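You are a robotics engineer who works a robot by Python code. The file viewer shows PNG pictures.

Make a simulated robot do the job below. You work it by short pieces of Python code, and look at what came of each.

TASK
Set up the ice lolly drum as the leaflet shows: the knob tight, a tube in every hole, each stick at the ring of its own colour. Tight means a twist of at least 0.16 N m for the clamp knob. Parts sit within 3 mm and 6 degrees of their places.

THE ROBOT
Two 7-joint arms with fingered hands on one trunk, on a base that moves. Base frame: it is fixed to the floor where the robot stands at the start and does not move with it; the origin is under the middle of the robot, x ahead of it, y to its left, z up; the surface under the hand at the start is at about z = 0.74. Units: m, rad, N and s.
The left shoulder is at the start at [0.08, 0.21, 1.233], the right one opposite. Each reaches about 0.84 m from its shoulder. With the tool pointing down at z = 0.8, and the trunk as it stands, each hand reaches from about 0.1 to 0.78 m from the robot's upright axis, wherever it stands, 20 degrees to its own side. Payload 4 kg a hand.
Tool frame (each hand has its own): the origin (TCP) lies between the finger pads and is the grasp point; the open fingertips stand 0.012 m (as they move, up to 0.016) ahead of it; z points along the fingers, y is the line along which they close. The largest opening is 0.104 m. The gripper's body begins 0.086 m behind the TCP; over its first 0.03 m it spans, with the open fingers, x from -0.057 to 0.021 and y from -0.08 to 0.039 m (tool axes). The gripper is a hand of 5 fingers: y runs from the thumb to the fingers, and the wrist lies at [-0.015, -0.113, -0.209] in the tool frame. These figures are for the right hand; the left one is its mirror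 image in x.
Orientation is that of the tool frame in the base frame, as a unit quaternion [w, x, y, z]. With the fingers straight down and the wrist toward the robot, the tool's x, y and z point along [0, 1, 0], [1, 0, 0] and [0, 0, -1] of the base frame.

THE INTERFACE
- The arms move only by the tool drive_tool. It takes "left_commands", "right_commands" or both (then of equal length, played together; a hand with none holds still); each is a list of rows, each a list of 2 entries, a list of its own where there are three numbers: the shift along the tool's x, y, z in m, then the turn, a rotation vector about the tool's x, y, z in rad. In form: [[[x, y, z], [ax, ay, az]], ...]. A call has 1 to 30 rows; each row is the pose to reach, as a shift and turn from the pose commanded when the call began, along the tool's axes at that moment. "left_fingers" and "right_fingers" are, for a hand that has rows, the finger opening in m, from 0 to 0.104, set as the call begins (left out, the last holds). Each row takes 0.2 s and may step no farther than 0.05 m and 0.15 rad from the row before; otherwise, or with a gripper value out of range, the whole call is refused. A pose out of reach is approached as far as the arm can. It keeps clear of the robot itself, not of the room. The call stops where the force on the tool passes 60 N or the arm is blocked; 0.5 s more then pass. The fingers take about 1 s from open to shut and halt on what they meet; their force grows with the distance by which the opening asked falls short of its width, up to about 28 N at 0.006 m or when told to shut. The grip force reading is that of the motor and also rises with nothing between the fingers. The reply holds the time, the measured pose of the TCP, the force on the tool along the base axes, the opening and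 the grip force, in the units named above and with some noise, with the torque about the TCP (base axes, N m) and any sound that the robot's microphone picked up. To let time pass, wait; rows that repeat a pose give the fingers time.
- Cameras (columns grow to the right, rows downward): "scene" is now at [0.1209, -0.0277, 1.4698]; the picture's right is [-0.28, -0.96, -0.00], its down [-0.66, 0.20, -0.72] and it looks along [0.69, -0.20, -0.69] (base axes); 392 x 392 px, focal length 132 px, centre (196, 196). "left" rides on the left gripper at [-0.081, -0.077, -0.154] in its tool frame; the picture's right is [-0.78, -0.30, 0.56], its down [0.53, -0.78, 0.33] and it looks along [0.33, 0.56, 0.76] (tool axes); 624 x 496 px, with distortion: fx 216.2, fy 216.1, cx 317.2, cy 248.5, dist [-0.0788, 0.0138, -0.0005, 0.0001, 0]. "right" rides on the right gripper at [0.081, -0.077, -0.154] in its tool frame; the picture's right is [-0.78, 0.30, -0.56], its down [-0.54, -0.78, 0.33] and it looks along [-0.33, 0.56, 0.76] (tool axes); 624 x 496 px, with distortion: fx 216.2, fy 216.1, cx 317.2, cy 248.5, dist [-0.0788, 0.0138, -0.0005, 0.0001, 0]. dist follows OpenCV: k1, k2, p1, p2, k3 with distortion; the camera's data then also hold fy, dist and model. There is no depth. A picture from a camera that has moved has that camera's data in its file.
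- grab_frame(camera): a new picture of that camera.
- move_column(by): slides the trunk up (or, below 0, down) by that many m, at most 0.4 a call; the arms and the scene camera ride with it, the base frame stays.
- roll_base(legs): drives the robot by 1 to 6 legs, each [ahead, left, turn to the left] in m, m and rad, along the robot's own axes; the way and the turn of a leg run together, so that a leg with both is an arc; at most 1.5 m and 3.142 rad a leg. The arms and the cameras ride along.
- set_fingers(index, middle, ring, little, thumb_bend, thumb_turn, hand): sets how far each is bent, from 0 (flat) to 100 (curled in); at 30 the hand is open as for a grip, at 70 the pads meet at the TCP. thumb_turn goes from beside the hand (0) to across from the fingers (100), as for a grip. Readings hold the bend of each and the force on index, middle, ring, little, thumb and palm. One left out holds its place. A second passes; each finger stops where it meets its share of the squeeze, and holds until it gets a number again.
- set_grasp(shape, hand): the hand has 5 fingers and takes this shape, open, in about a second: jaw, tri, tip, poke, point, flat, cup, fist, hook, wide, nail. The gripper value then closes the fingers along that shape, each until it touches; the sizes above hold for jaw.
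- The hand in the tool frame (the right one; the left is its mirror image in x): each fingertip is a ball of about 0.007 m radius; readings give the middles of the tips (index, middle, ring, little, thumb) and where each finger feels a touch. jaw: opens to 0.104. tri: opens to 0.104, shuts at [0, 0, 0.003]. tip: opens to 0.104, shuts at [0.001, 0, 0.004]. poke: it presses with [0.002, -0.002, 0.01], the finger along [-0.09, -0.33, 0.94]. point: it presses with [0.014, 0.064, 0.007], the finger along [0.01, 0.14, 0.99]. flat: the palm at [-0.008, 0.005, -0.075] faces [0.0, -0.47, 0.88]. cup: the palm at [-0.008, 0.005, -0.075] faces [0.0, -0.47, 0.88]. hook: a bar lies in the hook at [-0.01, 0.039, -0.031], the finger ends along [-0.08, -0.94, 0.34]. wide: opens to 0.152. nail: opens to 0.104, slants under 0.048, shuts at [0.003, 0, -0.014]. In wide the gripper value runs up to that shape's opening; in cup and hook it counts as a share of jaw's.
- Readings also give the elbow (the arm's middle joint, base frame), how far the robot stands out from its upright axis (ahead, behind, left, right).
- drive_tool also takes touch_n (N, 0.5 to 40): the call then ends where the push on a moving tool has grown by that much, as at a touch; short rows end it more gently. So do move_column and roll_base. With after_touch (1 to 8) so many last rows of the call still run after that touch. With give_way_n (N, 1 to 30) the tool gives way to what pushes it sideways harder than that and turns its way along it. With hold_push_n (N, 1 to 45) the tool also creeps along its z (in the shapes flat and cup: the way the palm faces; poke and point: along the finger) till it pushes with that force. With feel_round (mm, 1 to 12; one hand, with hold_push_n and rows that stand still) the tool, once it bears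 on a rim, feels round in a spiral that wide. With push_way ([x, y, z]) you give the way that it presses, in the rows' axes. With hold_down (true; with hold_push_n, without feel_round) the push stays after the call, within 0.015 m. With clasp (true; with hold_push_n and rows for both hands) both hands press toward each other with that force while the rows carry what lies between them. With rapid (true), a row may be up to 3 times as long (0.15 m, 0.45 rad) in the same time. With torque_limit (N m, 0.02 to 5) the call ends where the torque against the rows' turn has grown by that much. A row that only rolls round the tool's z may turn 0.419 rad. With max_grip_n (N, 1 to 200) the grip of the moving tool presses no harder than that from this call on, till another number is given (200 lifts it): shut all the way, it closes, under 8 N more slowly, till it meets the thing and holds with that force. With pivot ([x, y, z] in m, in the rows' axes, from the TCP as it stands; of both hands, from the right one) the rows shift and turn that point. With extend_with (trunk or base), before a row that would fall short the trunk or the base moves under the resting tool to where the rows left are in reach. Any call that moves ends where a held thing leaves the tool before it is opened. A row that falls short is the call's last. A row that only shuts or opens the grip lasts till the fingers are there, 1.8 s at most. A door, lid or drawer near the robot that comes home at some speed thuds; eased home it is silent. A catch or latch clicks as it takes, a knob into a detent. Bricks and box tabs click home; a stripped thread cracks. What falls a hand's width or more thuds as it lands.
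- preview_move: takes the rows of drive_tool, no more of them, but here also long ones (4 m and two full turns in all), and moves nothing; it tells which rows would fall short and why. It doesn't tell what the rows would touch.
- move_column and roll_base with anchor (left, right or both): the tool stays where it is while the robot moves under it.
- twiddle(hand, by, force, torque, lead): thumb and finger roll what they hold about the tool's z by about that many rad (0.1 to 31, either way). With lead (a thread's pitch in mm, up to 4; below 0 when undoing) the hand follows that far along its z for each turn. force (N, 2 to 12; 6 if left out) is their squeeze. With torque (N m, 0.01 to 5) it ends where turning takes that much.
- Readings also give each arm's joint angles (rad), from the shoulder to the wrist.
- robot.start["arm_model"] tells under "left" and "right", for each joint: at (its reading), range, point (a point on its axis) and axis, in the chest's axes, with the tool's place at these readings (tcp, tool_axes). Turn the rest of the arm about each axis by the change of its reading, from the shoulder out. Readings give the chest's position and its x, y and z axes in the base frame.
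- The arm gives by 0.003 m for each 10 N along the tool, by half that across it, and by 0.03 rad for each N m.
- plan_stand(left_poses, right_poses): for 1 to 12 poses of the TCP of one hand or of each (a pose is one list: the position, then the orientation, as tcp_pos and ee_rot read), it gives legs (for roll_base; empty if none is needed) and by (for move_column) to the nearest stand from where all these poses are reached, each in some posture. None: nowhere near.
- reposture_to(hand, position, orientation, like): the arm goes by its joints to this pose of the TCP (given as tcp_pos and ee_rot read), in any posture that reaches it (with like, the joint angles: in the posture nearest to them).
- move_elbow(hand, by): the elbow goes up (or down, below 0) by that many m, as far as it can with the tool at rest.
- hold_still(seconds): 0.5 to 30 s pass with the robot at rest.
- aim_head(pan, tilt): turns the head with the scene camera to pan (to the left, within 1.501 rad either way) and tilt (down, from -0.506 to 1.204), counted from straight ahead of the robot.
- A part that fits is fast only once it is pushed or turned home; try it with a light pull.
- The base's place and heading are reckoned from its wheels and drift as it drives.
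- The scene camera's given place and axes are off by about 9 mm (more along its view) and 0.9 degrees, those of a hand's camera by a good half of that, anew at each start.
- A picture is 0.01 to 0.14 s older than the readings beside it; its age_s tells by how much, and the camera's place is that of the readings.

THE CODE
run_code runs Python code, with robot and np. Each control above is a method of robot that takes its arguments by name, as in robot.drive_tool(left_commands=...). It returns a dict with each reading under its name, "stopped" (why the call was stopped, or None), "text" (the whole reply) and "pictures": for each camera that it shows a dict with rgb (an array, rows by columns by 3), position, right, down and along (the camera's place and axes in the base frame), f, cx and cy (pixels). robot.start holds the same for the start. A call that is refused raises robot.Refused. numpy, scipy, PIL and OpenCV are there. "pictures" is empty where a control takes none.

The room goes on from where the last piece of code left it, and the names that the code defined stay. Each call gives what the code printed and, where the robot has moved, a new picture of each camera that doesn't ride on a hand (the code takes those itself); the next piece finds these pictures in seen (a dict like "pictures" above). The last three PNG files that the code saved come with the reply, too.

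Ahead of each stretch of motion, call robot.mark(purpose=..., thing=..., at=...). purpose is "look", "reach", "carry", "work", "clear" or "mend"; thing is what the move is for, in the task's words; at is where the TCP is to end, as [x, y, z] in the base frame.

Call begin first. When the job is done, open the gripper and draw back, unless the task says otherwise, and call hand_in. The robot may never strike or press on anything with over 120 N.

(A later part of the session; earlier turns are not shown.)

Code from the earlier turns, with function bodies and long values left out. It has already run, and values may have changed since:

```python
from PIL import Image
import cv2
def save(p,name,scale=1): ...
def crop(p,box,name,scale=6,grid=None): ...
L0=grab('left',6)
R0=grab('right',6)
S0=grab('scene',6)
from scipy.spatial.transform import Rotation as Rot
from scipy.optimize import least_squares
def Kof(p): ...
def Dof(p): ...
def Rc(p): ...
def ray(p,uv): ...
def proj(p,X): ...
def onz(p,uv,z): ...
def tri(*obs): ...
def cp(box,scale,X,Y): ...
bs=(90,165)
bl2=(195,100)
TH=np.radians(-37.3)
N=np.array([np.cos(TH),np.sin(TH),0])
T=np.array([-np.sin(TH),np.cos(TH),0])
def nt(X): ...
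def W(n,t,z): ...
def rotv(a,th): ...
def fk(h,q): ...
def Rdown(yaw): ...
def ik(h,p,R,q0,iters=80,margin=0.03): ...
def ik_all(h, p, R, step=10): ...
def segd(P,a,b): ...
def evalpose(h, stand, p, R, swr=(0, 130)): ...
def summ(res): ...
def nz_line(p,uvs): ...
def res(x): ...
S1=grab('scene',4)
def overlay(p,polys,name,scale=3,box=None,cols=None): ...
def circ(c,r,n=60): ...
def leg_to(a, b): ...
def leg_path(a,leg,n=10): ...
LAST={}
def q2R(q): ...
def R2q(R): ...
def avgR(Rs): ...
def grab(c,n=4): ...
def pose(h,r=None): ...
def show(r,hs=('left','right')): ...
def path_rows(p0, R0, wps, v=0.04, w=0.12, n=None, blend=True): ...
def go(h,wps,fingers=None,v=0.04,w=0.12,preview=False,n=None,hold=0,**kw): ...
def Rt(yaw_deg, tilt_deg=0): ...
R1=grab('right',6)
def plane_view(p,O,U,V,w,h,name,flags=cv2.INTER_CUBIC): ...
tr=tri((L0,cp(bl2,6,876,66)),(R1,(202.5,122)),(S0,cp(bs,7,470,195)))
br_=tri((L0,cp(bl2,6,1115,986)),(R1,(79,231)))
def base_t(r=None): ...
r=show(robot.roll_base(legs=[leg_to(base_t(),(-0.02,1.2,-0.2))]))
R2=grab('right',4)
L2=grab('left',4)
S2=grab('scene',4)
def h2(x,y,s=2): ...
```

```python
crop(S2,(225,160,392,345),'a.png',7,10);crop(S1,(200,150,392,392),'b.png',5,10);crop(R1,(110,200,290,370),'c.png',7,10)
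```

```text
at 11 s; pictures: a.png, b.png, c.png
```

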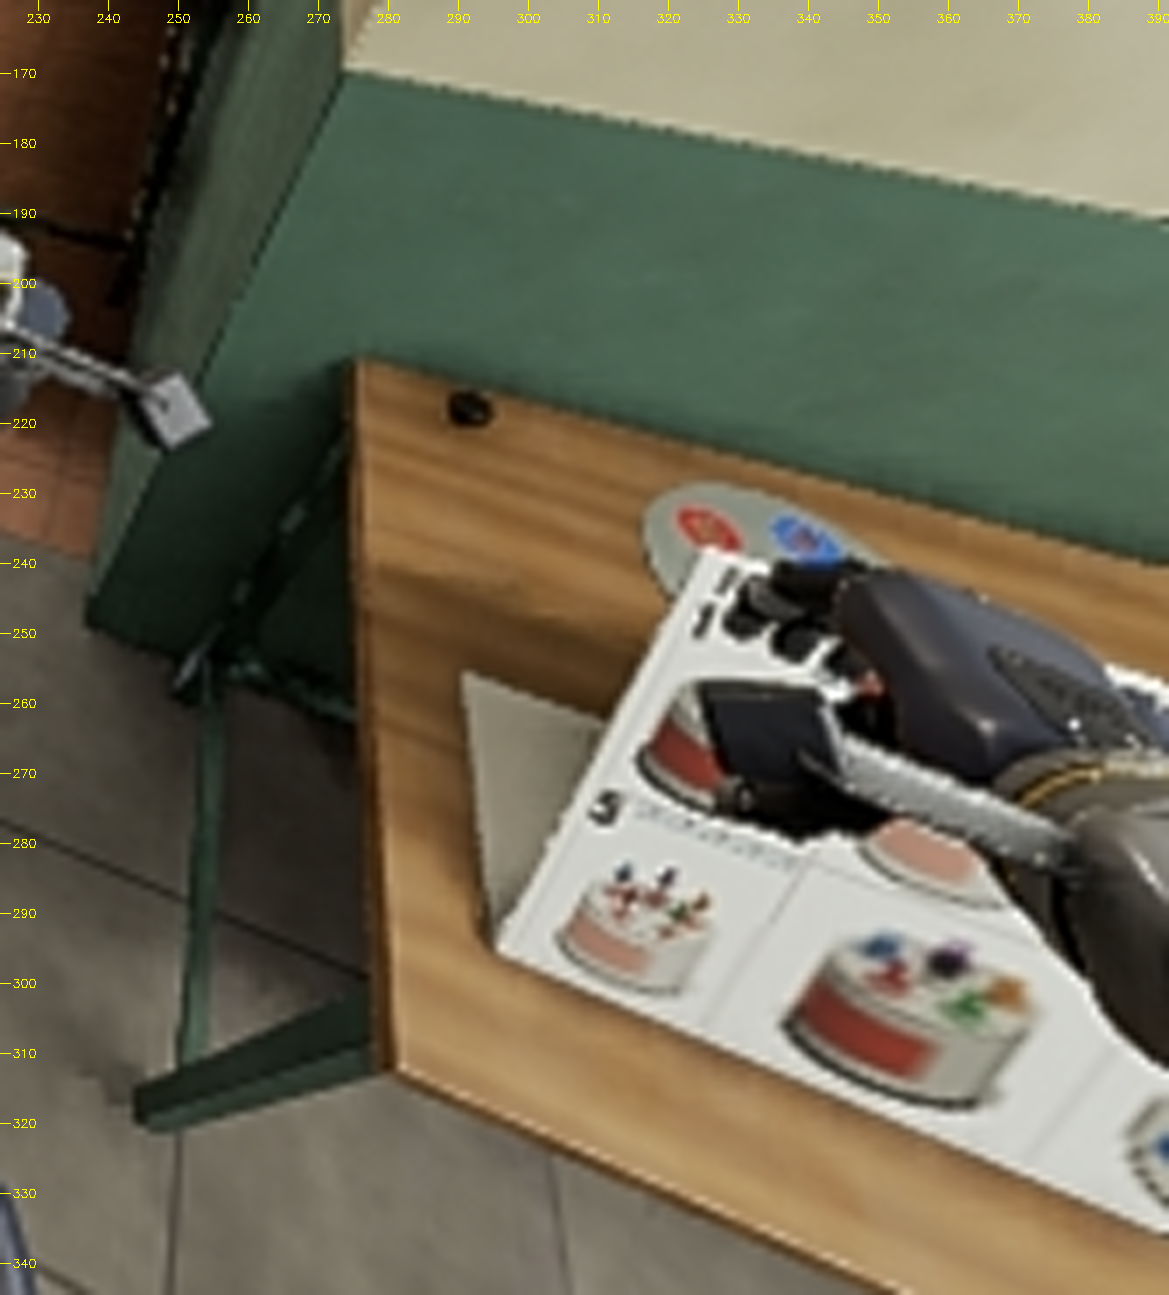

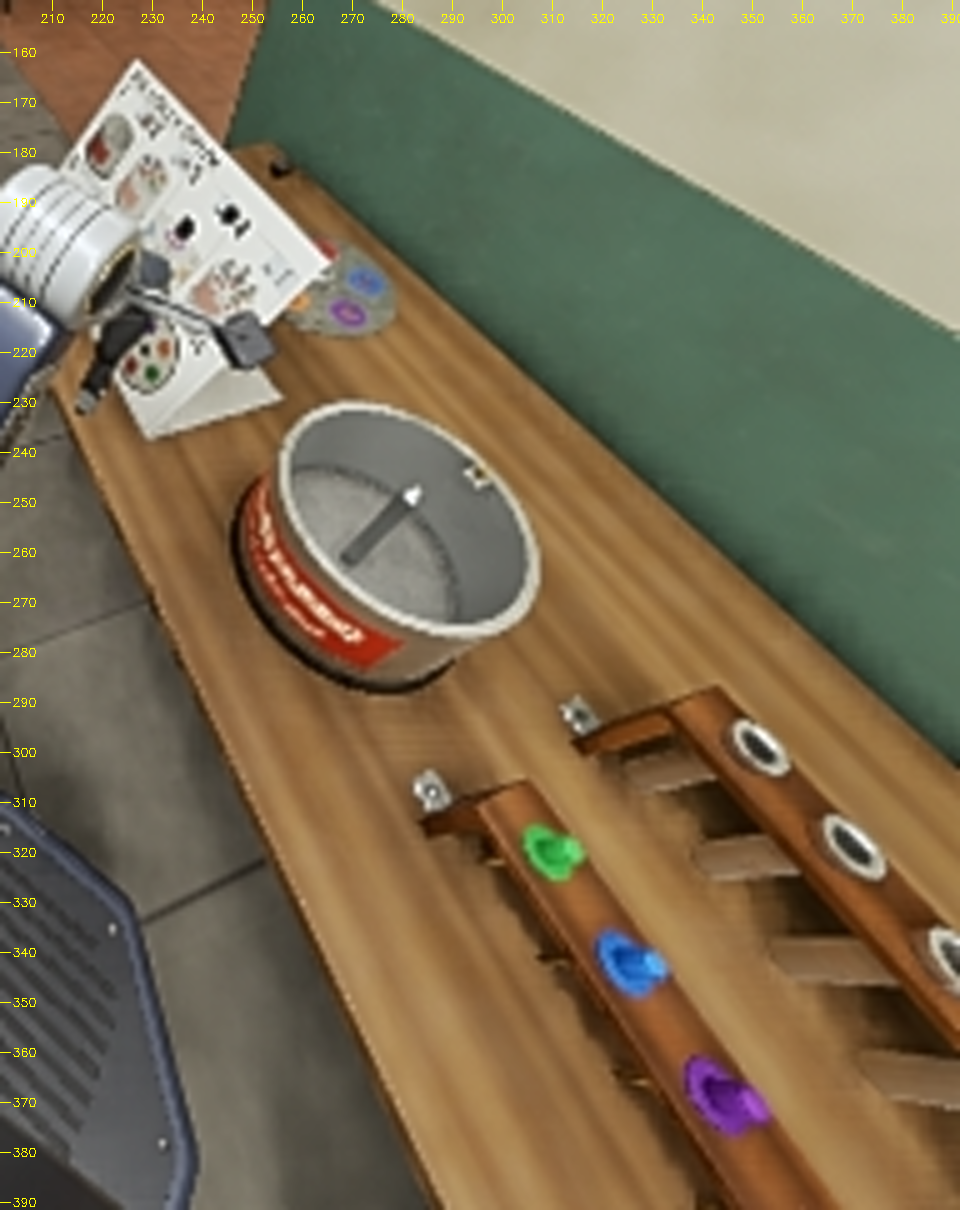

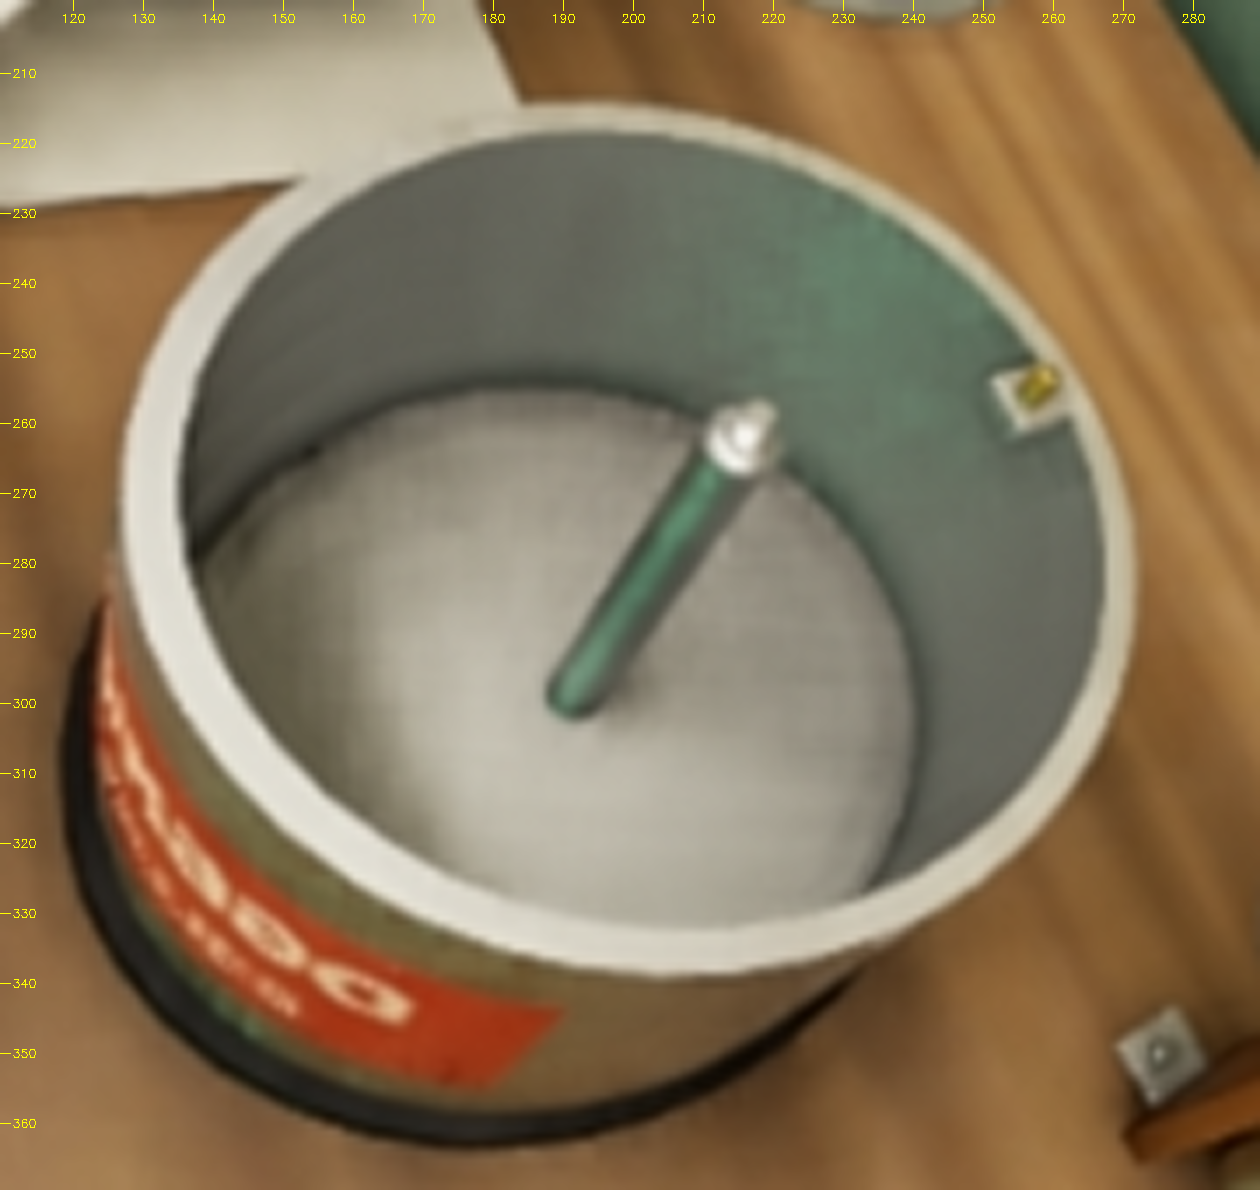

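```python
PIC={};OBS=[]
def addpic(name,p,cam,ep): p['cam']=cam;p['ep']=ep;p['name']=name;PIC[name]=p
for n_,p,c,e in [('S0',S0,'scene',0),('S1',S1,'scene',0),('L0',L0,'left',0),('R0',R0,'right',0),('R1',R1,'right',0),('S2',S2,'scene',1),('L2',L2,'left',1),('R2',R2,'right',1)]: addpic(n_,p,c,e)
EPC={0:np.zeros(3),1:np.array([0.7339,0.9646,0])}
def ob(pic,box,scale,sig=0.5,**pts):
    for k,v in pts.items(): OBS.append((pic,k,np.array(cp(box,scale,*v)),sig))
ob('L0',(410,80),6,pinbase=(548,157),rodsh=(567,402),rodbot=(505,748),tab1=(511,191),tab2=(592,176))
ob('L0',(195,100),6,p_blue=(1011,143),p_purple=(1066,224),p_pin=(1052,311),leafTR=(877,65),leafTL=(47,376),leafBR=(1113,985),t_flapR=(1208,523))
ob('R0',(0,0),6,p_blue=(1138,158),p_purple=(992,175),p_pin=(834,129),p_orange=(768,18),tab1=(462,70),tab2=(490,137),pinbase=(541,122))
ob('R0',(0,150),4,tube0=(707,119),tube1=(771,286),tube2=(843,465),tube3=(921,650),tube4=(1005,839),rackA=(571,61),rackB=(955,1008),rackC=(1118,888),srack=(5,158))
ob('S0',(90,165),7,0.4,p_blue=(553,183),p_purple=(555,229),p_orange=(489,251),p_red=(490,179),knob=(387,110),leafTR=(470,195),leafTL=(66,76),leafBR=(432,540),t_flapR=(546,373),rodbot=(699,480),tube0=(1004,366),tube1=(1074,386),tube2=(1147,408),tube3=(1224,430),tube4=(1303,452),bolt1=(921,441),bolt2=(874,615),srack=(910,537))
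ob('S1',(200,150),5,0.4,leafTL=(137,59),leafTR=(331,265),leafBR=(147,440),t_flapR=(284,399),p_blue=(365,282),p_purple=(348,313),knob=(280,166),rodbot=(349,559),tube0=(760,747),tube1=(854,846),bolt1=(578,715),bolt2=(433,793),srack=(528,781),rackA=(668,705))
ob('R1',(180,110),10,p_green=(305,534),p_red=(528,567),p_blue=(674,735),p_purple=(553,828),p_orange=(307,700),p_pin=(401,832),hub=(498,631),knob=(468,198),leafTR=(234,138))
ob('R1',(180,330),5,tube0=(729,134),tube1=(810,268),tube2=(892,405),tube3=(977,544),tube4=(1062,686),bolt1=(479,103),bolt2=(116,370),srack=(295,331),rackC=(1110,700))
ob('R1',(110,200),7,rodsh=(740,440),rodbot=(573,694),pinbase=(1030,394),tab1=(990,378),tab2=(1017,428))
ob('R1',(0,0),2,0.8,leafBR=(158,462),leafBL=(75,164),stripe=(497,50))
ob('S2',(225,160),7,0.4,stripe=(345,70),f_wall=(86,626),t_BL=(358,358),knob=(470,409),p_red=(708,531),p_blue=(805,540),leafTL=(706,546),t_flapL=(462,671),leafBL=(495,950),t_FL=(395,1070))
ob('L2',(370,0),6,t_BL=(39,738),knob=(240,594),p_red=(667,316),p_green=(843,343),p_blue=(766,171),p_purple=(1029,74),p_orange=(1095,184),p_pin=(1204,52),hub=(877,171))
ob('L2',(0,0),2,0.8,f_wall=(805,479),stripe=(548,108),t_flapL=(996,290),leafBL=(1232,383),f_tile=(834,620))
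ob('R2',(0,0),2,0.8,f_wall=(339,551),stripe=(521,150),t_FL=(377,835),f_tile=(168,656),leafTL=(636,473))
ob('R2',(235,185),12,t_BL=(185,100),knob=(480,332))
ob('R2',(230,260),7,t_flapL=(148,159),leafBL=(31,750),leafBR=(1032,885))
CAL={c:np.zeros(6) for c in ['scene','left','right']};EPO={0:np.zeros(3)};PTS={};ZG={'p':0.733,'t':0.73}
def cor(p,cal=None,epo=None):
    # picture with corrected camera pose; epo: map to the common frame
    c=CAL[p['cam']] if cal is None else cal
    R=Rc(p);pos=p['position']+R@c[3:];R=R@Rot.from_rotvec(c[:3]).as_matrix()
    if epo is not None:
        Rz=rotv([0,0,1],epo[2]);o=EPC[p['ep']];pos=Rz@(pos-o)+o+[epo[0],epo[1],0];R=Rz@R
    q=dict(p);q['position']=pos;q['right'],q['down'],q['along']=R.T;return q
def fproj(p,X):
    c=(X-p['position'])@np.array([p['right'],p['down'],p['along']]).T
    x=c[:,0]/c[:,2];y=c[:,1]/c[:,2];r2=x*x+y*y;k1,k2,p1,p2,k3=Dof(p);f=1+k1*r2+k2*r2*r2
    return np.c_[p['f']*(x*f+2*p1*x*y+p2*(r2+2*x*x))+p['cx']-.5,p.get('fy',p['f'])*(y*f+p1*(r2+2*y*y)+2*p2*x*y)+p['cy']-.5]
def BA(verbose=True):
    names=sorted({o[1] for o in OBS});eps=sorted({PIC[o[0]]['ep'] for o in OBS}-{0})
    for k in names:
        if k not in PTS:
            oo=[(cor(PIC[o[0]]),o[2]) for o in OBS if o[1]==k]
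            PTS[k]=tri(*oo)[0] if len(oo)>1 else onz(oo[0][0],oo[0][1],0.8)
    cams=['scene','left','right'];zg=sorted(ZG)
    x0=np.r_[np.concatenate([CAL[c] for c in cams]),np.concatenate([EPO.get(e,np.zeros(3)) for e in eps]),[ZG[g] for g in zg],np.concatenate([PTS[k] for k in names])]
    idx={k:i for i,k in enumerate(names)};byp={}
    for o in OBS: byp.setdefault(o[0],[]).append(o)
    pre={n:(np.array([idx[o[1]] for o in oo]),np.array([o[2] for o in oo]),np.array([o[3] for o in oo])) for n,oo in byp.items()}
    def un(x):
        cal={c:x[6*i:6*i+6] for i,c in enumerate(cams)};o=18
        epo={0:np.zeros(3)}
        for e in eps: epo[e]=x[o:o+3];o+=3
        z=dict(zip(zg,x[o:o+len(zg)]));o+=len(zg)
        return cal,epo,z,x[o:].reshape(-1,3)
    def f(x):
        cal,epo,z,X=un(x);r=[]
        for n,(ii,uv,sg) in pre.items():
            p=PIC[n];r.append(((fproj(cor(p,cal[p['cam']],epo[p['ep']]),X[ii])-uv)/sg[:,None]).ravel())
        for c in cams: s=1 if c=='scene' else 0.55;r+= [cal[c][:3]/(0.01*s),cal[c][3:]/(0.006*s)]
        for e in eps:r.append(epo[e]/0.03)
        for k in names:
            if k[:2]=='f_':r.append([X[idx[k],2]/0.002])
            elif k[1:2]=='_' and k[0] in z:r.append([(X[idx[k],2]-z[k[0]])/0.0005])
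        return np.concatenate(r)
    s=least_squares(f,x0,loss='soft_l1',f_scale=2.0,x_scale=0.01)
    cal,epo,z,X=un(s.x);CAL.update(cal);EPO.update(epo);ZG.update(z);PTS.update(dict(zip(names,X)))
    cov=np.linalg.pinv(s.jac.T@s.jac);sd=np.sqrt(np.diag(cov))
    for i,c in enumerate(cams):print(c,'rot deg',np.degrees(cal[c][:3]).round(2),'pos mm',(cal[c][3:]*1e3).round(1),'sd',np.degrees(sd[6*i:6*i+3]).round(2),(sd[6*i+3:6*i+6]*1e3).round(1))
    print(epo,z)
    for n,(ii,uv,sg) in pre.items():
        p=PIC[n];e=fproj(cor(p,cal[p['cam']],epo[p['ep']]),X[ii])-uv;m=np.linalg.norm(e,axis=1)
        print(n,'rms %.2f'%np.sqrt((m**2).mean()),[(names[i],e[j].round(1).tolist()) for j,i in enumerate(ii) if m[j]>1.2])
    if verbose:
        for k in names:print(k,nt(PTS[k]))
BA()
```

```text
scene rot deg [0.31 0.34 0.14] pos mm [ 1.5 -1.7 -0. ] sd [0.16 0.14 0.11] [1.9 2.8 2. ]
left rot deg [ 0.36  0.53 -0.32] pos mm [ 3.9 -4.3 -4.5] sd [0.16 0.14 0.13] [2.2 1.5 2.1]
right rot deg [-0.04 -0.13 -0.39] pos mm [-1.2  0.4  2.2] sd [0.12 0.14 0.09] [1.6 1.9 2. ]
{0: array([0., 0., 0.]), 1: array([-0.0147, -0.0101,  0.0091])} {'p': np.float64(0.7378215079868223), 't': np.float64(0.7308623219596613)}
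L0 rms 0.36 []
R0 rms 0.21 []
S0 rms 0.29 []
S1 rms 0.43 []
R1 rms 0.31 []
S2 rms 0.27 []
L2 rms 0.46 []
R2 rms 0.55 []
bolt1 [0.6136 0.0613 0.7437]
bolt2 [0.4482 0.0612 0.7396]
f_tile [0.5884 1.233  0.    ]
f_wall [0.9174 1.0275 0.    ]
hub [0.755  0.5779 0.755 ]
knob [0.8566 0.8141 0.7489]
leafBL [0.3928 0.8486 0.7398]
leafBR [0.3794 0.4285 0.7429]
leafTL [0.5417 0.844  1.0008]
leafTR [0.5325 0.4264 0.9982]
p_blue [0.8163 0.5533 0.7379]
p_green [0.7206 0.6344 0.7377]
p_orange [0.691  0.5623 0.7378]
p_pin [0.6982 0.5121 0.7379]
p_purple [0.7496 0.5128 0.738 ]
p_red [0.798  0.6287 0.7377]
pinbase [0.5903 0.2339 0.8847]
rackA [0.5933 0.0488 0.8559]
rackB [ 0.6111 -0.3013  0.6913]
rackC [ 0.6414 -0.2412  0.8622]
rodbot [0.5013 0.2348 0.7576]
rodsh [0.5013 0.2348 0.903 ]
srack [0.4744 0.05   0.828 ]
stripe [0.9196 1.0304 1.0416]
t_BL [0.9084 0.9034 0.7309]
t_FL [0.3095 0.9073 0.7308]
t_flapL [0.5877 0.841  0.7309]
t_flapR [0.5768 0.4264 0.7309]
tab1 [0.5817 0.2413 0.8847]
tab2 [0.5815 0.2258 0.8843]
tube0 [0.6189 0.0131 0.8731]
tube1 [ 0.6183 -0.0419  0.8733]
tube2 [ 0.6178 -0.0972  0.8724]
tube3 [ 0.617  -0.1524  0.8731]
tube4 [ 0.6164 -0.2077  0.8729]
at 11 s; pictures: none, as the robot has not moved
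```

```python
CUR={'ep':1}
def c2o(X,ep=None):   # common frame -> odometry frame
    ep=CUR['ep'] if ep is None else ep;e=EPO[ep];o=EPC[ep]
    return (np.array(X)-o-[e[0],e[1],0])@rotv([0,0,1],e[2])+o
def o2c(X,ep=None):
    ep=CUR['ep'] if ep is None else ep;e=EPO[ep];o=EPC[ep]
    return (np.array(X)-o)@rotv([0,0,1],e[2]).T+o+[e[0],e[1],0]
def base_c(r=None):
    r=r or LAST['r'];x,y,h=r['robot x, y, heading'];p=nt(o2c([x,y,0.]));return np.array([p[0],p[1],h-TH+EPO[CUR['ep']][2]])
def new_epoch():
    old=CUR['ep'];x,y,h=LAST['r']['robot x, y, heading'];o=np.array([x,y,0.]);oc=o2c(o,old)
    e=max(EPC)+1;EPC[e]=o;EPO[e]=np.array([oc[0]-x,oc[1]-y,EPO[old][2]]);CUR['ep']=e;return e
LP=np.array([[0.385+(0.54-0.385)*s,t,0.735+(1.002-0.735)*s] for s in np.linspace(0,1,12) for t in np.linspace(0.425,0.848,22)])
a=base_c();lg=leg_to(a,(0.47,1.42,-0.62));print(a,lg)
for p in leg_path(a,lg,6):
    Rb=rotv([0,0,1],p[2])[:2,:2]
    print(p.round(2),'L',(p[:2]+Rb@[0.45,0.138]).round(2),'R',(p[:2]+Rb@[0.46,-0.2]).round(2),'Relb',(p[:2]+Rb@[0.196,-0.358]).round(2))
robot.mark(purpose='look',thing='the clamp knob',at=W(0.73,0.99,1.07).tolist())
robot.aim_head(pan=-0.1,tilt=0.85)
robot.mark(purpose='reach',thing='the clamp knob',at=W(0.73,0.99,1.07).tolist())
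r=show(robot.roll_base(legs=[lg]));e=new_epoch();print(base_c())
for n_,c in [('R3','right'),('L3','left'),('S3','scene')]: addpic(n_,grab(c,4),c,e)
save(PIC['R3'],'a.png',2);save(PIC['L3'],'b.png',2);save(PIC['S3'],'c.png',3)
```

```text
[-0.0063  1.1951 -0.2219] [0.34509908082208457, 0.4025590852546535, -0.39813480020579695]
[ 0.07  1.25 -0.29] L [0.54 1.25] R [0.45 0.92] Relb [0.15 0.85]
[ 0.14  1.29 -0.35] L [0.61 1.26] R [0.5  0.94] Relb [0.2  0.89]
[ 0.22  1.33 -0.42] L [0.69 1.27] R [0.56 0.96] Relb [0.25 0.92]
[ 0.3   1.37 -0.49] L [0.76 1.28] R [0.61 0.97] Relb [0.31 0.96]
[ 0.38  1.4  -0.55] L [0.84 1.28] R [0.67 0.98] Relb [0.36 0.99]
[ 0.47  1.42 -0.62] L [0.92 1.27] R [0.73 0.99] Relb [0.42 1.01]
t 15.9 stopped None base [1.2542, 0.8507, -1.293] chest z 1.2331
  left tcp [1.5095 0.4551 1.0212] nt [0.925  1.2768 1.0212] yaw_t -36.8 z-axis [ 0.003  0.005 -1.   ] F [-0.4, 0.3, -1.1] M [-0.01, -0.01, 0.03] w 0.1038 g 0.1
     q [-0.106, 0.513, -0.12, 2.112, -0.087, -1.99, 0.168] elbow nt [0.767 1.47  0.963] ff [0.0, 0.0, 0.1, 0.1, 0.0, 0.0]
  right tcp [1.1862 0.3528 1.0704] nt [0.7298 0.9995 1.0704] yaw_t -36.8 z-axis [ 0.071 -0.248 -0.966] F [-0.7, -0.2, -0.4] M [-0.02, 0.01, -0.03] w 0.06 g 0.1
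     q [0.831, 0.712, -0.922, 2.283, 0.365, -1.751, 0.496] elbow nt [0.422 1.03  0.999] ff [0.0, 0.1, 0.0, 0.0, 0.0, 0.0]
[ 0.4745  1.4242 -0.6329]
at 16 s; pictures: scene, a.png, b.png, c.png
```

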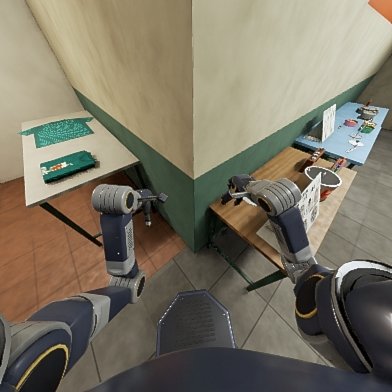

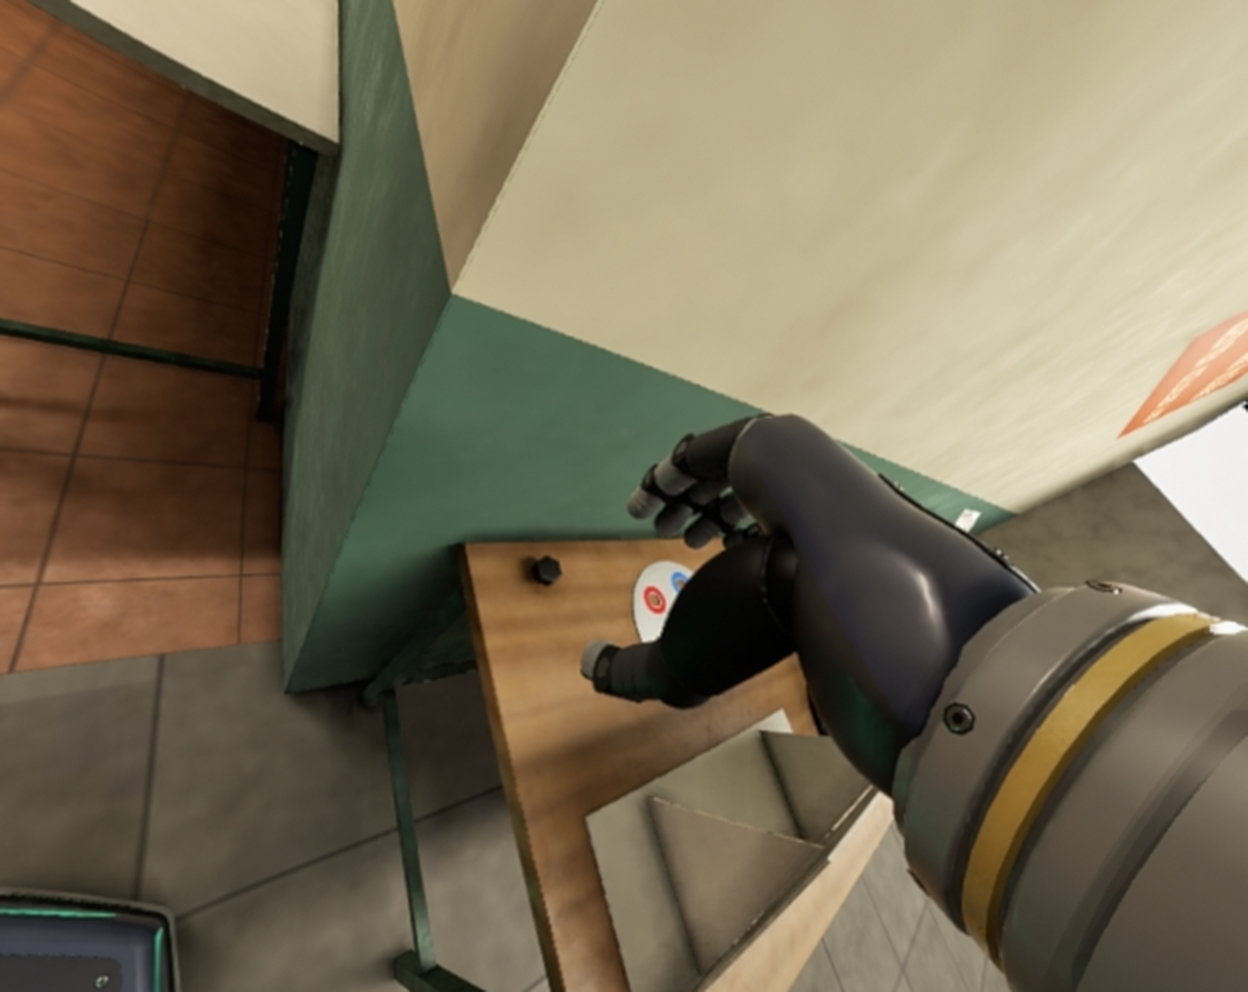

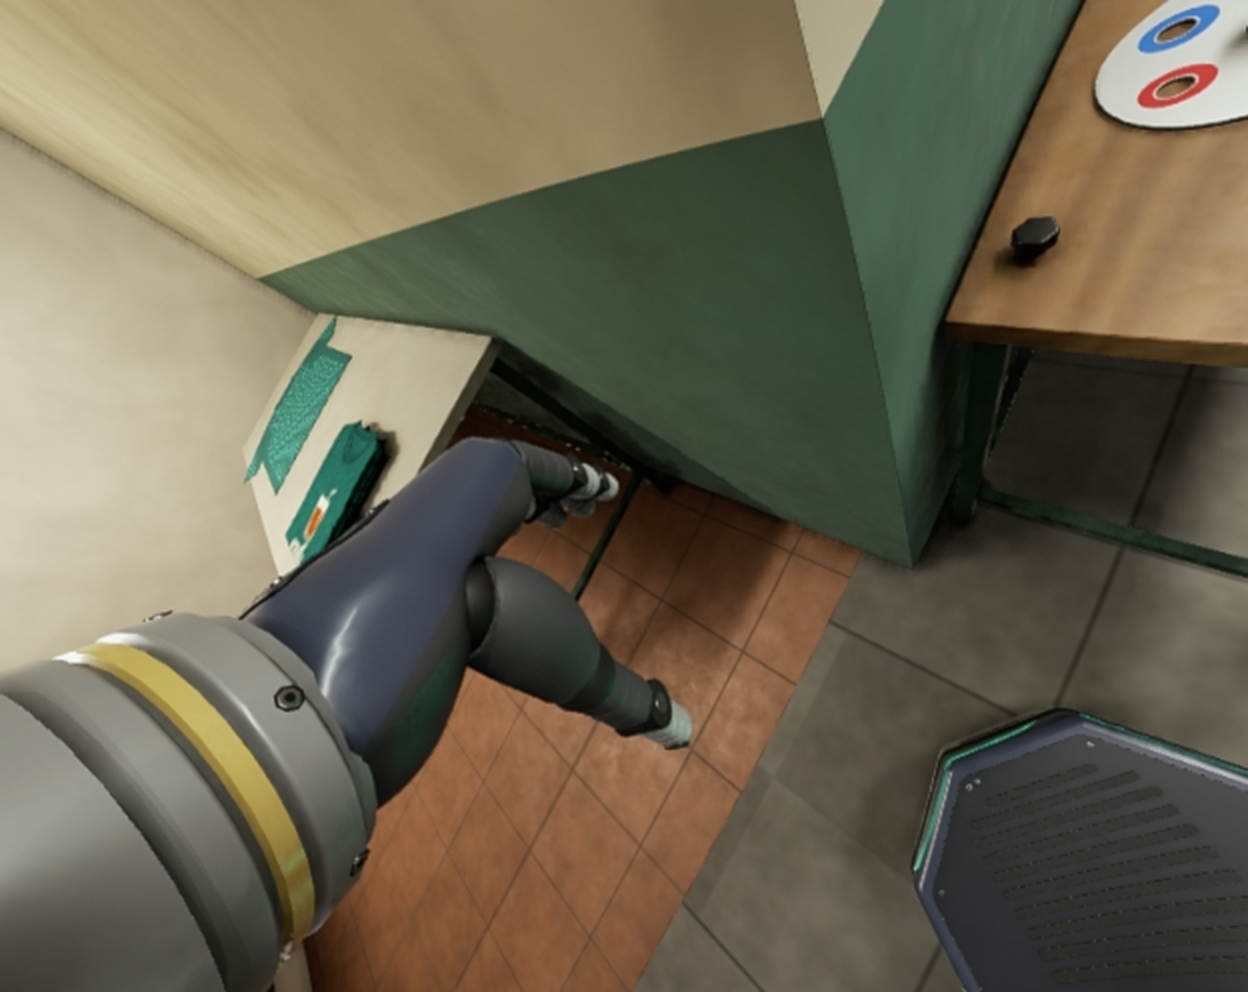

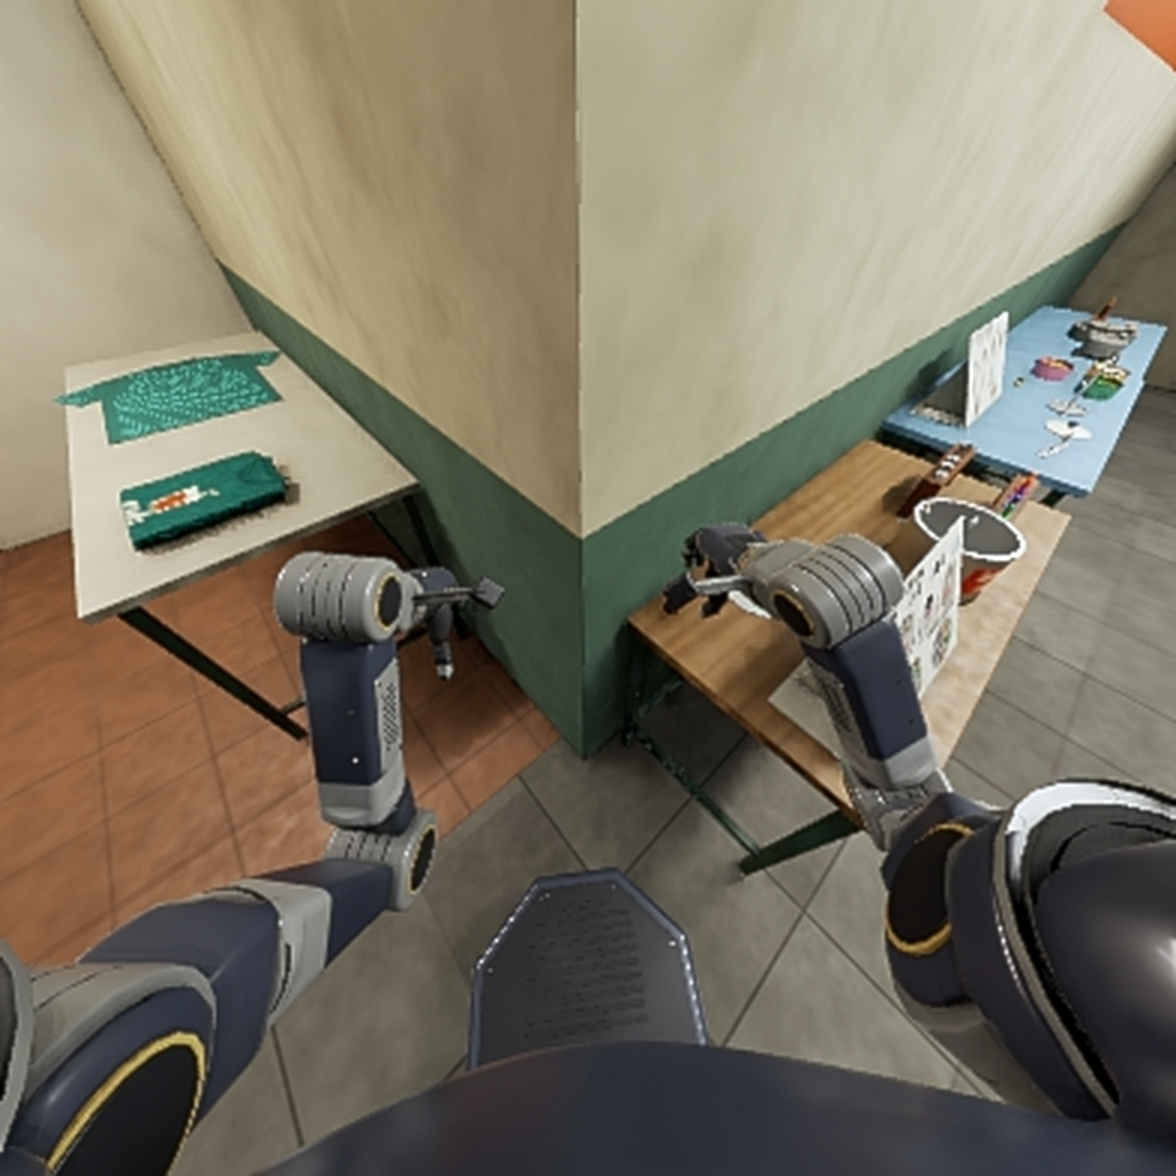

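```python
def bright(p,g=0.55):
    q=dict(p);q['rgb']=(255*(p['rgb']/255.)**g).astype(np.uint8);return q
crop(bright(PIC['R3']),(225,260,355,330),'a.png',10,10);crop(bright(PIC['L3']),(465,0,624,175),'b.png',7,10);crop(PIC['S3'],(170,150,392,300),'c.png',6,10)
```

```text
at 16 s; pictures: a.png, b.png, c.png
```

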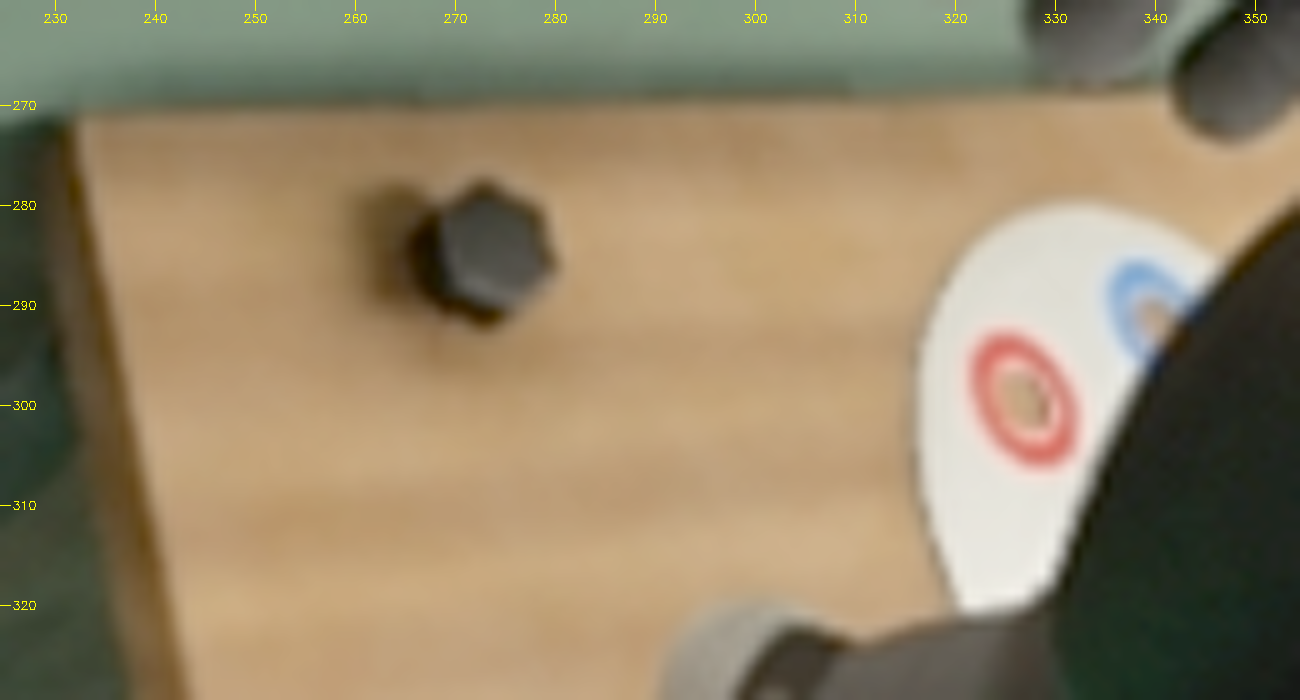

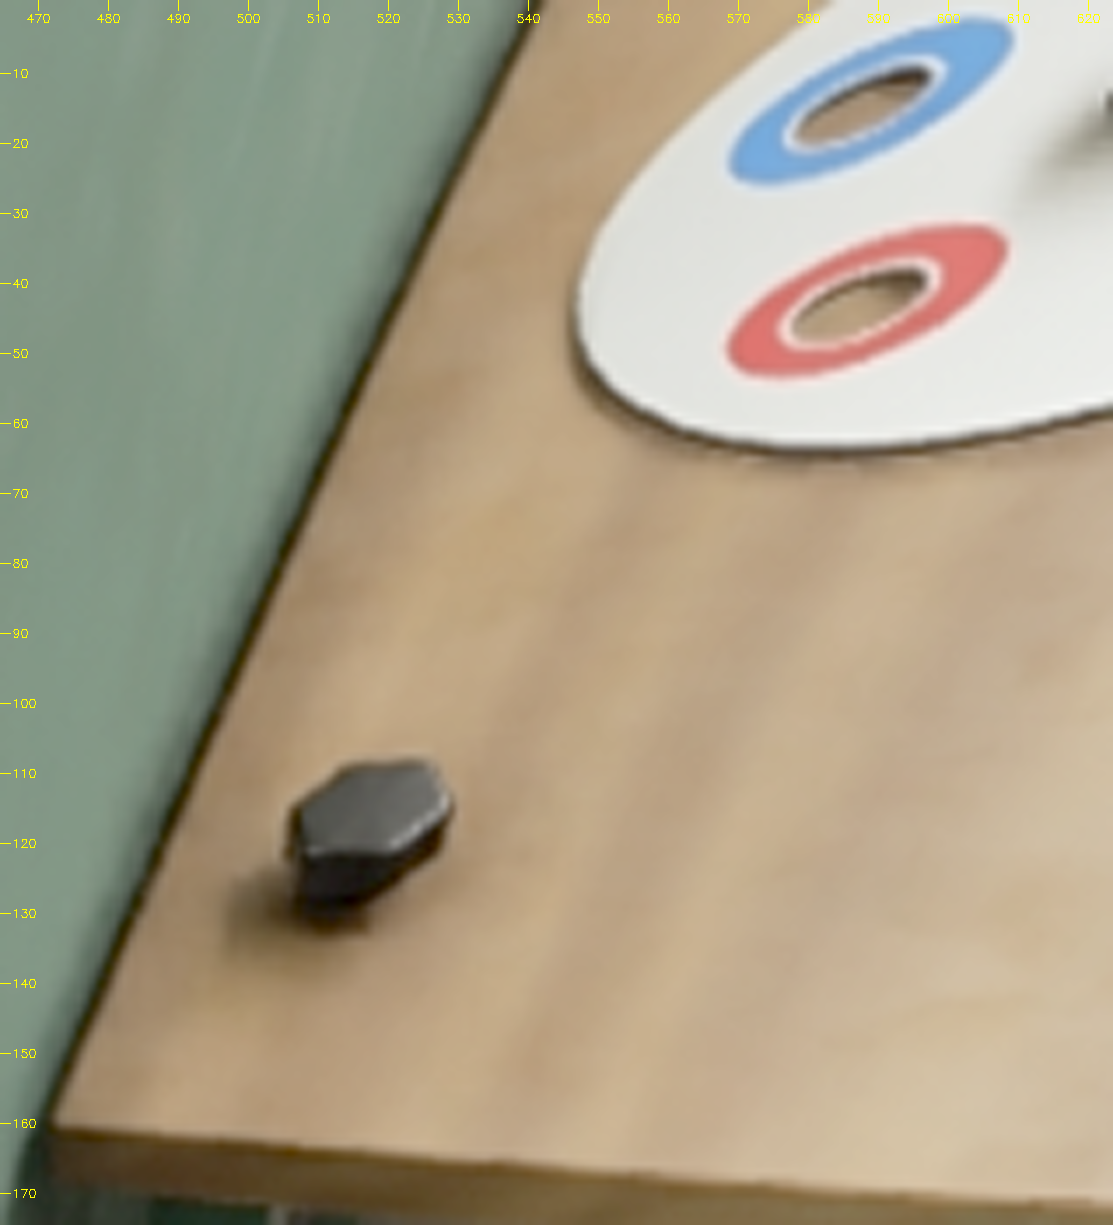

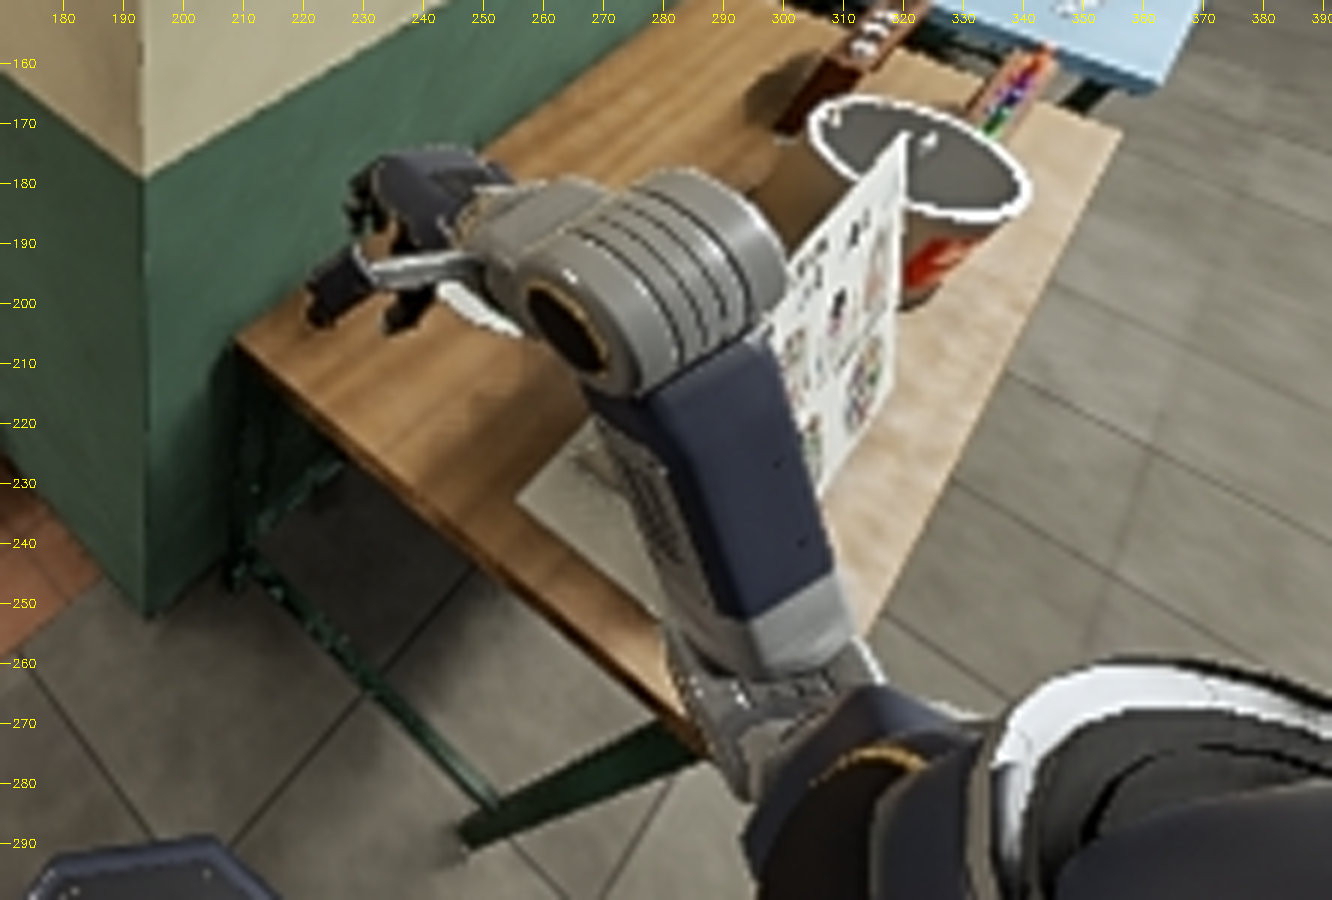

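```python
ob('R3',(225,260),10,t_BL=(75,117),p_red=(1024,399),knobtop=(497,244))
ob('L3',(465,0),7,t_BL=(52,1125),p_red=(861,305),p_blue=(866,104),knobtop=(372,806))
ob('L2',(370,0),6,knobtop=(246,574))
ob('R3',(0,0),2,0.8,stripe=(452,294),f_wall=(287,692),t_flapL=(585,816))
ob('L3',(0,0),2,0.8,stripe=(823,118),f_wall=(912,568),f_tile=None) if False else ob('L3',(0,0),2,0.8,stripe=(823,118),f_wall=(912,568))
ob('S3',(170,150),6,0.4,stripe=(144,178),f_wall=(150,620),t_BL=(236,340),t_flapL=(515,499),leafTR=(908,132))
BA(False)
for k in ['knob','knobtop','stripe','t_BL','leafTL','hub']:print(k,nt(PTS[k]),nt(c2o(PTS[k])))
kt=c2o(PTS['knobtop'])
c1=onz(cor(PIC['L3']),[cp((465,0),7,*a) for a in [(293,812),(345,766),(430,760),(453,805),(392,850),(305,853)]],kt[2])
c2=onz(cor(PIC['R3']),[cp((225,260),10,*a) for a in [(484,181),(540,202),(557,262),(497,306),(443,283),(440,215)]],kt[2])
for c in (c1,c2):
    d=nt(c-c.mean(0));print(nt(c.mean(0)),np.linalg.norm(d,axis=1),np.degrees(np.arctan2(d[:,1],d[:,0])).round(0)%60)
```

```text
scene rot deg [0.41 0.32 0.08] pos mm [ 0.7 -1.6 -1.7] sd [0.14 0.13 0.1 ] [1.7 2.6 1.9]
left rot deg [ 0.45  0.42 -0.37] pos mm [ 3.5 -3.7 -5.8] sd [0.13 0.12 0.12] [2.  1.4 2. ]
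right rot deg [ 0.06 -0.04 -0.39] pos mm [-1.2  0.1  0.4] sd [0.09 0.12 0.08] [1.5 1.8 1.8]
{0: array([0., 0., 0.]), 1: array([-0.0153, -0.0102,  0.009 ]), 2: array([-0.0181, -0.004 ,  0.015 ])} {'p': np.float64(0.740243649536113), 't': np.float64(0.7342056182855975)}
L0 rms 0.35 []
R0 rms 0.22 []
S0 rms 0.31 []
S1 rms 0.43 []
R1 rms 0.32 []
S2 rms 0.31 []
L2 rms 0.42 []
R2 rms 0.59 []
R3 rms 0.54 []
L3 rms 0.38 []
S3 rms 0.37 []
knob [0.8559 0.8146 0.7516] [0.8587 0.8231 0.7516]
knobtop [0.8561 0.8099 0.7566] [0.8589 0.8184 0.7566]
stripe [0.9178 1.0312 1.0447] [0.9238 1.0387 1.0447]
t_BL [0.9071 0.9045 0.7341] [0.9112 0.9122 0.7341]
leafTL [0.5407 0.8444 1.0031] [0.5439 0.8576 1.0031]
hub [0.7545 0.5784 0.7572] [0.7538 0.5885 0.7572]
[0.8595 0.8179 0.7566] [0.0174 0.018  0.0188 0.0187 0.0176 0.0189] [ 2.  0. 58. 59.  0. 55.]
[0.8612 0.8212 0.7566] [0.0169 0.0199 0.0185 0.0181 0.0207 0.0159] [52. 59.  6. 45. 58. 59.]
at 16 s; pictures: none, as the robot has not moved
```

```python
def armpts(h,r=None):
    r=r or LAST['r'];x,R,pts,_=fk(h,r[h+'_joint angles']);A=np.array(r['chest axes']).T
    return nt(o2c(pts@A.T+r['chest position']))
def leafclear(h):
    p=armpts(h);return round(min(segd(LP,p[1],p[3]),segd(LP,p[3],p[5]),segd(LP,p[5],p[6])),3)
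kn=W(0.8595,0.8185,0.754)
print([ (s[0],s[1]) for s in evalpose('right',(*base_c(),1.233),[0.856,0.81,0.754],Rdown(np.radians(-31)),(0,120))])
Rk=Rt(-31.5)
robot.mark(purpose='reach',thing='the clamp knob',at=kn.tolist())
show(robot.set_grasp(shape='tip',hand='right'),('right',))
wps=[(W(0.825,0.85,0.90),Rk),(kn+[0,0,0.06]-0.01*N,Rk)]
go('right',wps,preview=True)
```

```text
[(np.int64(0), np.float64(0.159)), (np.int64(10), np.float64(0.149)), (np.int64(20), np.float64(0.139)), (np.int64(30), np.float64(0.128)), (np.int64(40), np.float64(0.118)), (np.int64(50), np.float64(0.109)), (np.int64(60), np.float64(0.102)), (np.int64(70), np.float64(0.098)), (np.int64(80), np.float64(0.097)), (np.int64(90), np.float64(0.1)), (np.int64(100), np.float64(0.105)), (np.int64(110), np.float64(0.113)), (np.int64(120), np.float64(0.123))]
t 16.8 stopped None base [1.2543, 0.8507, -1.293] chest z 1.2321
  right tcp [1.1848 0.354  1.0697] nt [0.728  0.9996 1.0697] yaw_t -36.9 z-axis [ 0.073 -0.25  -0.965] F [-0.8, 0.0, 0.1] M [-0.01, -0.01, -0.02] w 0.0996 g 0.0
     q [0.831, 0.712, -0.922, 2.285, 0.365, -1.751, 0.497] elbow nt [0.422 1.03  0.999] ff [0.0, 0.0, 0.0, 0.0, 0.0, 0.1]
11 every row is in reach
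right fingertips at the last pose, as now bent (base frame): [[1.194, 0.082, 0.812], [1.163, 0.136, 0.859], [1.146, 0.134, 0.867], [1.135, 0.133, 0.87], [1.151, 0.192, 0.812]]
at 17 s; pictures: scene
```

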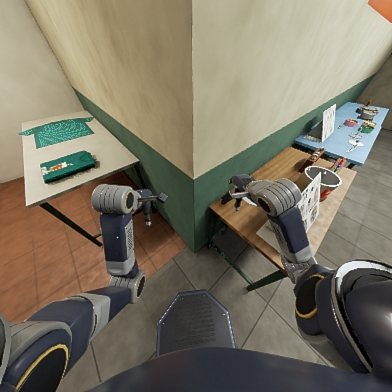

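```python
r=go('right',wps,fingers=0.05)
print('clear',leafclear('right'),r['right_fingertips'])
addpic('R4',grab('right',6),'right',CUR['ep']);p=PIC['R4'];save(p,'a.png',2)
u=proj(cor(p),kt).astype(int);print(u);crop(bright(p),(u[0]-50,u[1]-70,u[0]+70,u[1]+50),'b.png',10,10)
```

```text
t 20.2 stopped None base [1.2543, 0.8507, -1.293] chest z 1.2323
  right tcp [1.1724 0.1379 0.8141] nt [0.849  0.8202 0.8141] yaw_t -31.5 z-axis [ 0.    -0.002 -1.   ] F [-0.5, -0.7, 0.0] M [0.0, -0.02, 0.01] w 0.0471 g 0.2
     q [0.565, 0.831, -0.897, 0.916, 0.607, -0.876, 0.012] elbow nt [0.478 1.012 1.023] ff [0.1, 0.0, 0.1, 0.0, 0.1, 0.1]
  * right joints allow a turn about the tool's z of : [1.571, -0.873]
clear 0.106 [[0.0007, 0.0311, 0.0036], [-0.0092, -0.0042, -0.0473], [-0.0249, -0.0066, -0.0553], [-0.0366, -0.0088, -0.0622], [0.0005, -0.0328, 0.0031]]
[289 289]
at 20 s; pictures: scene, a.png, b.png
```

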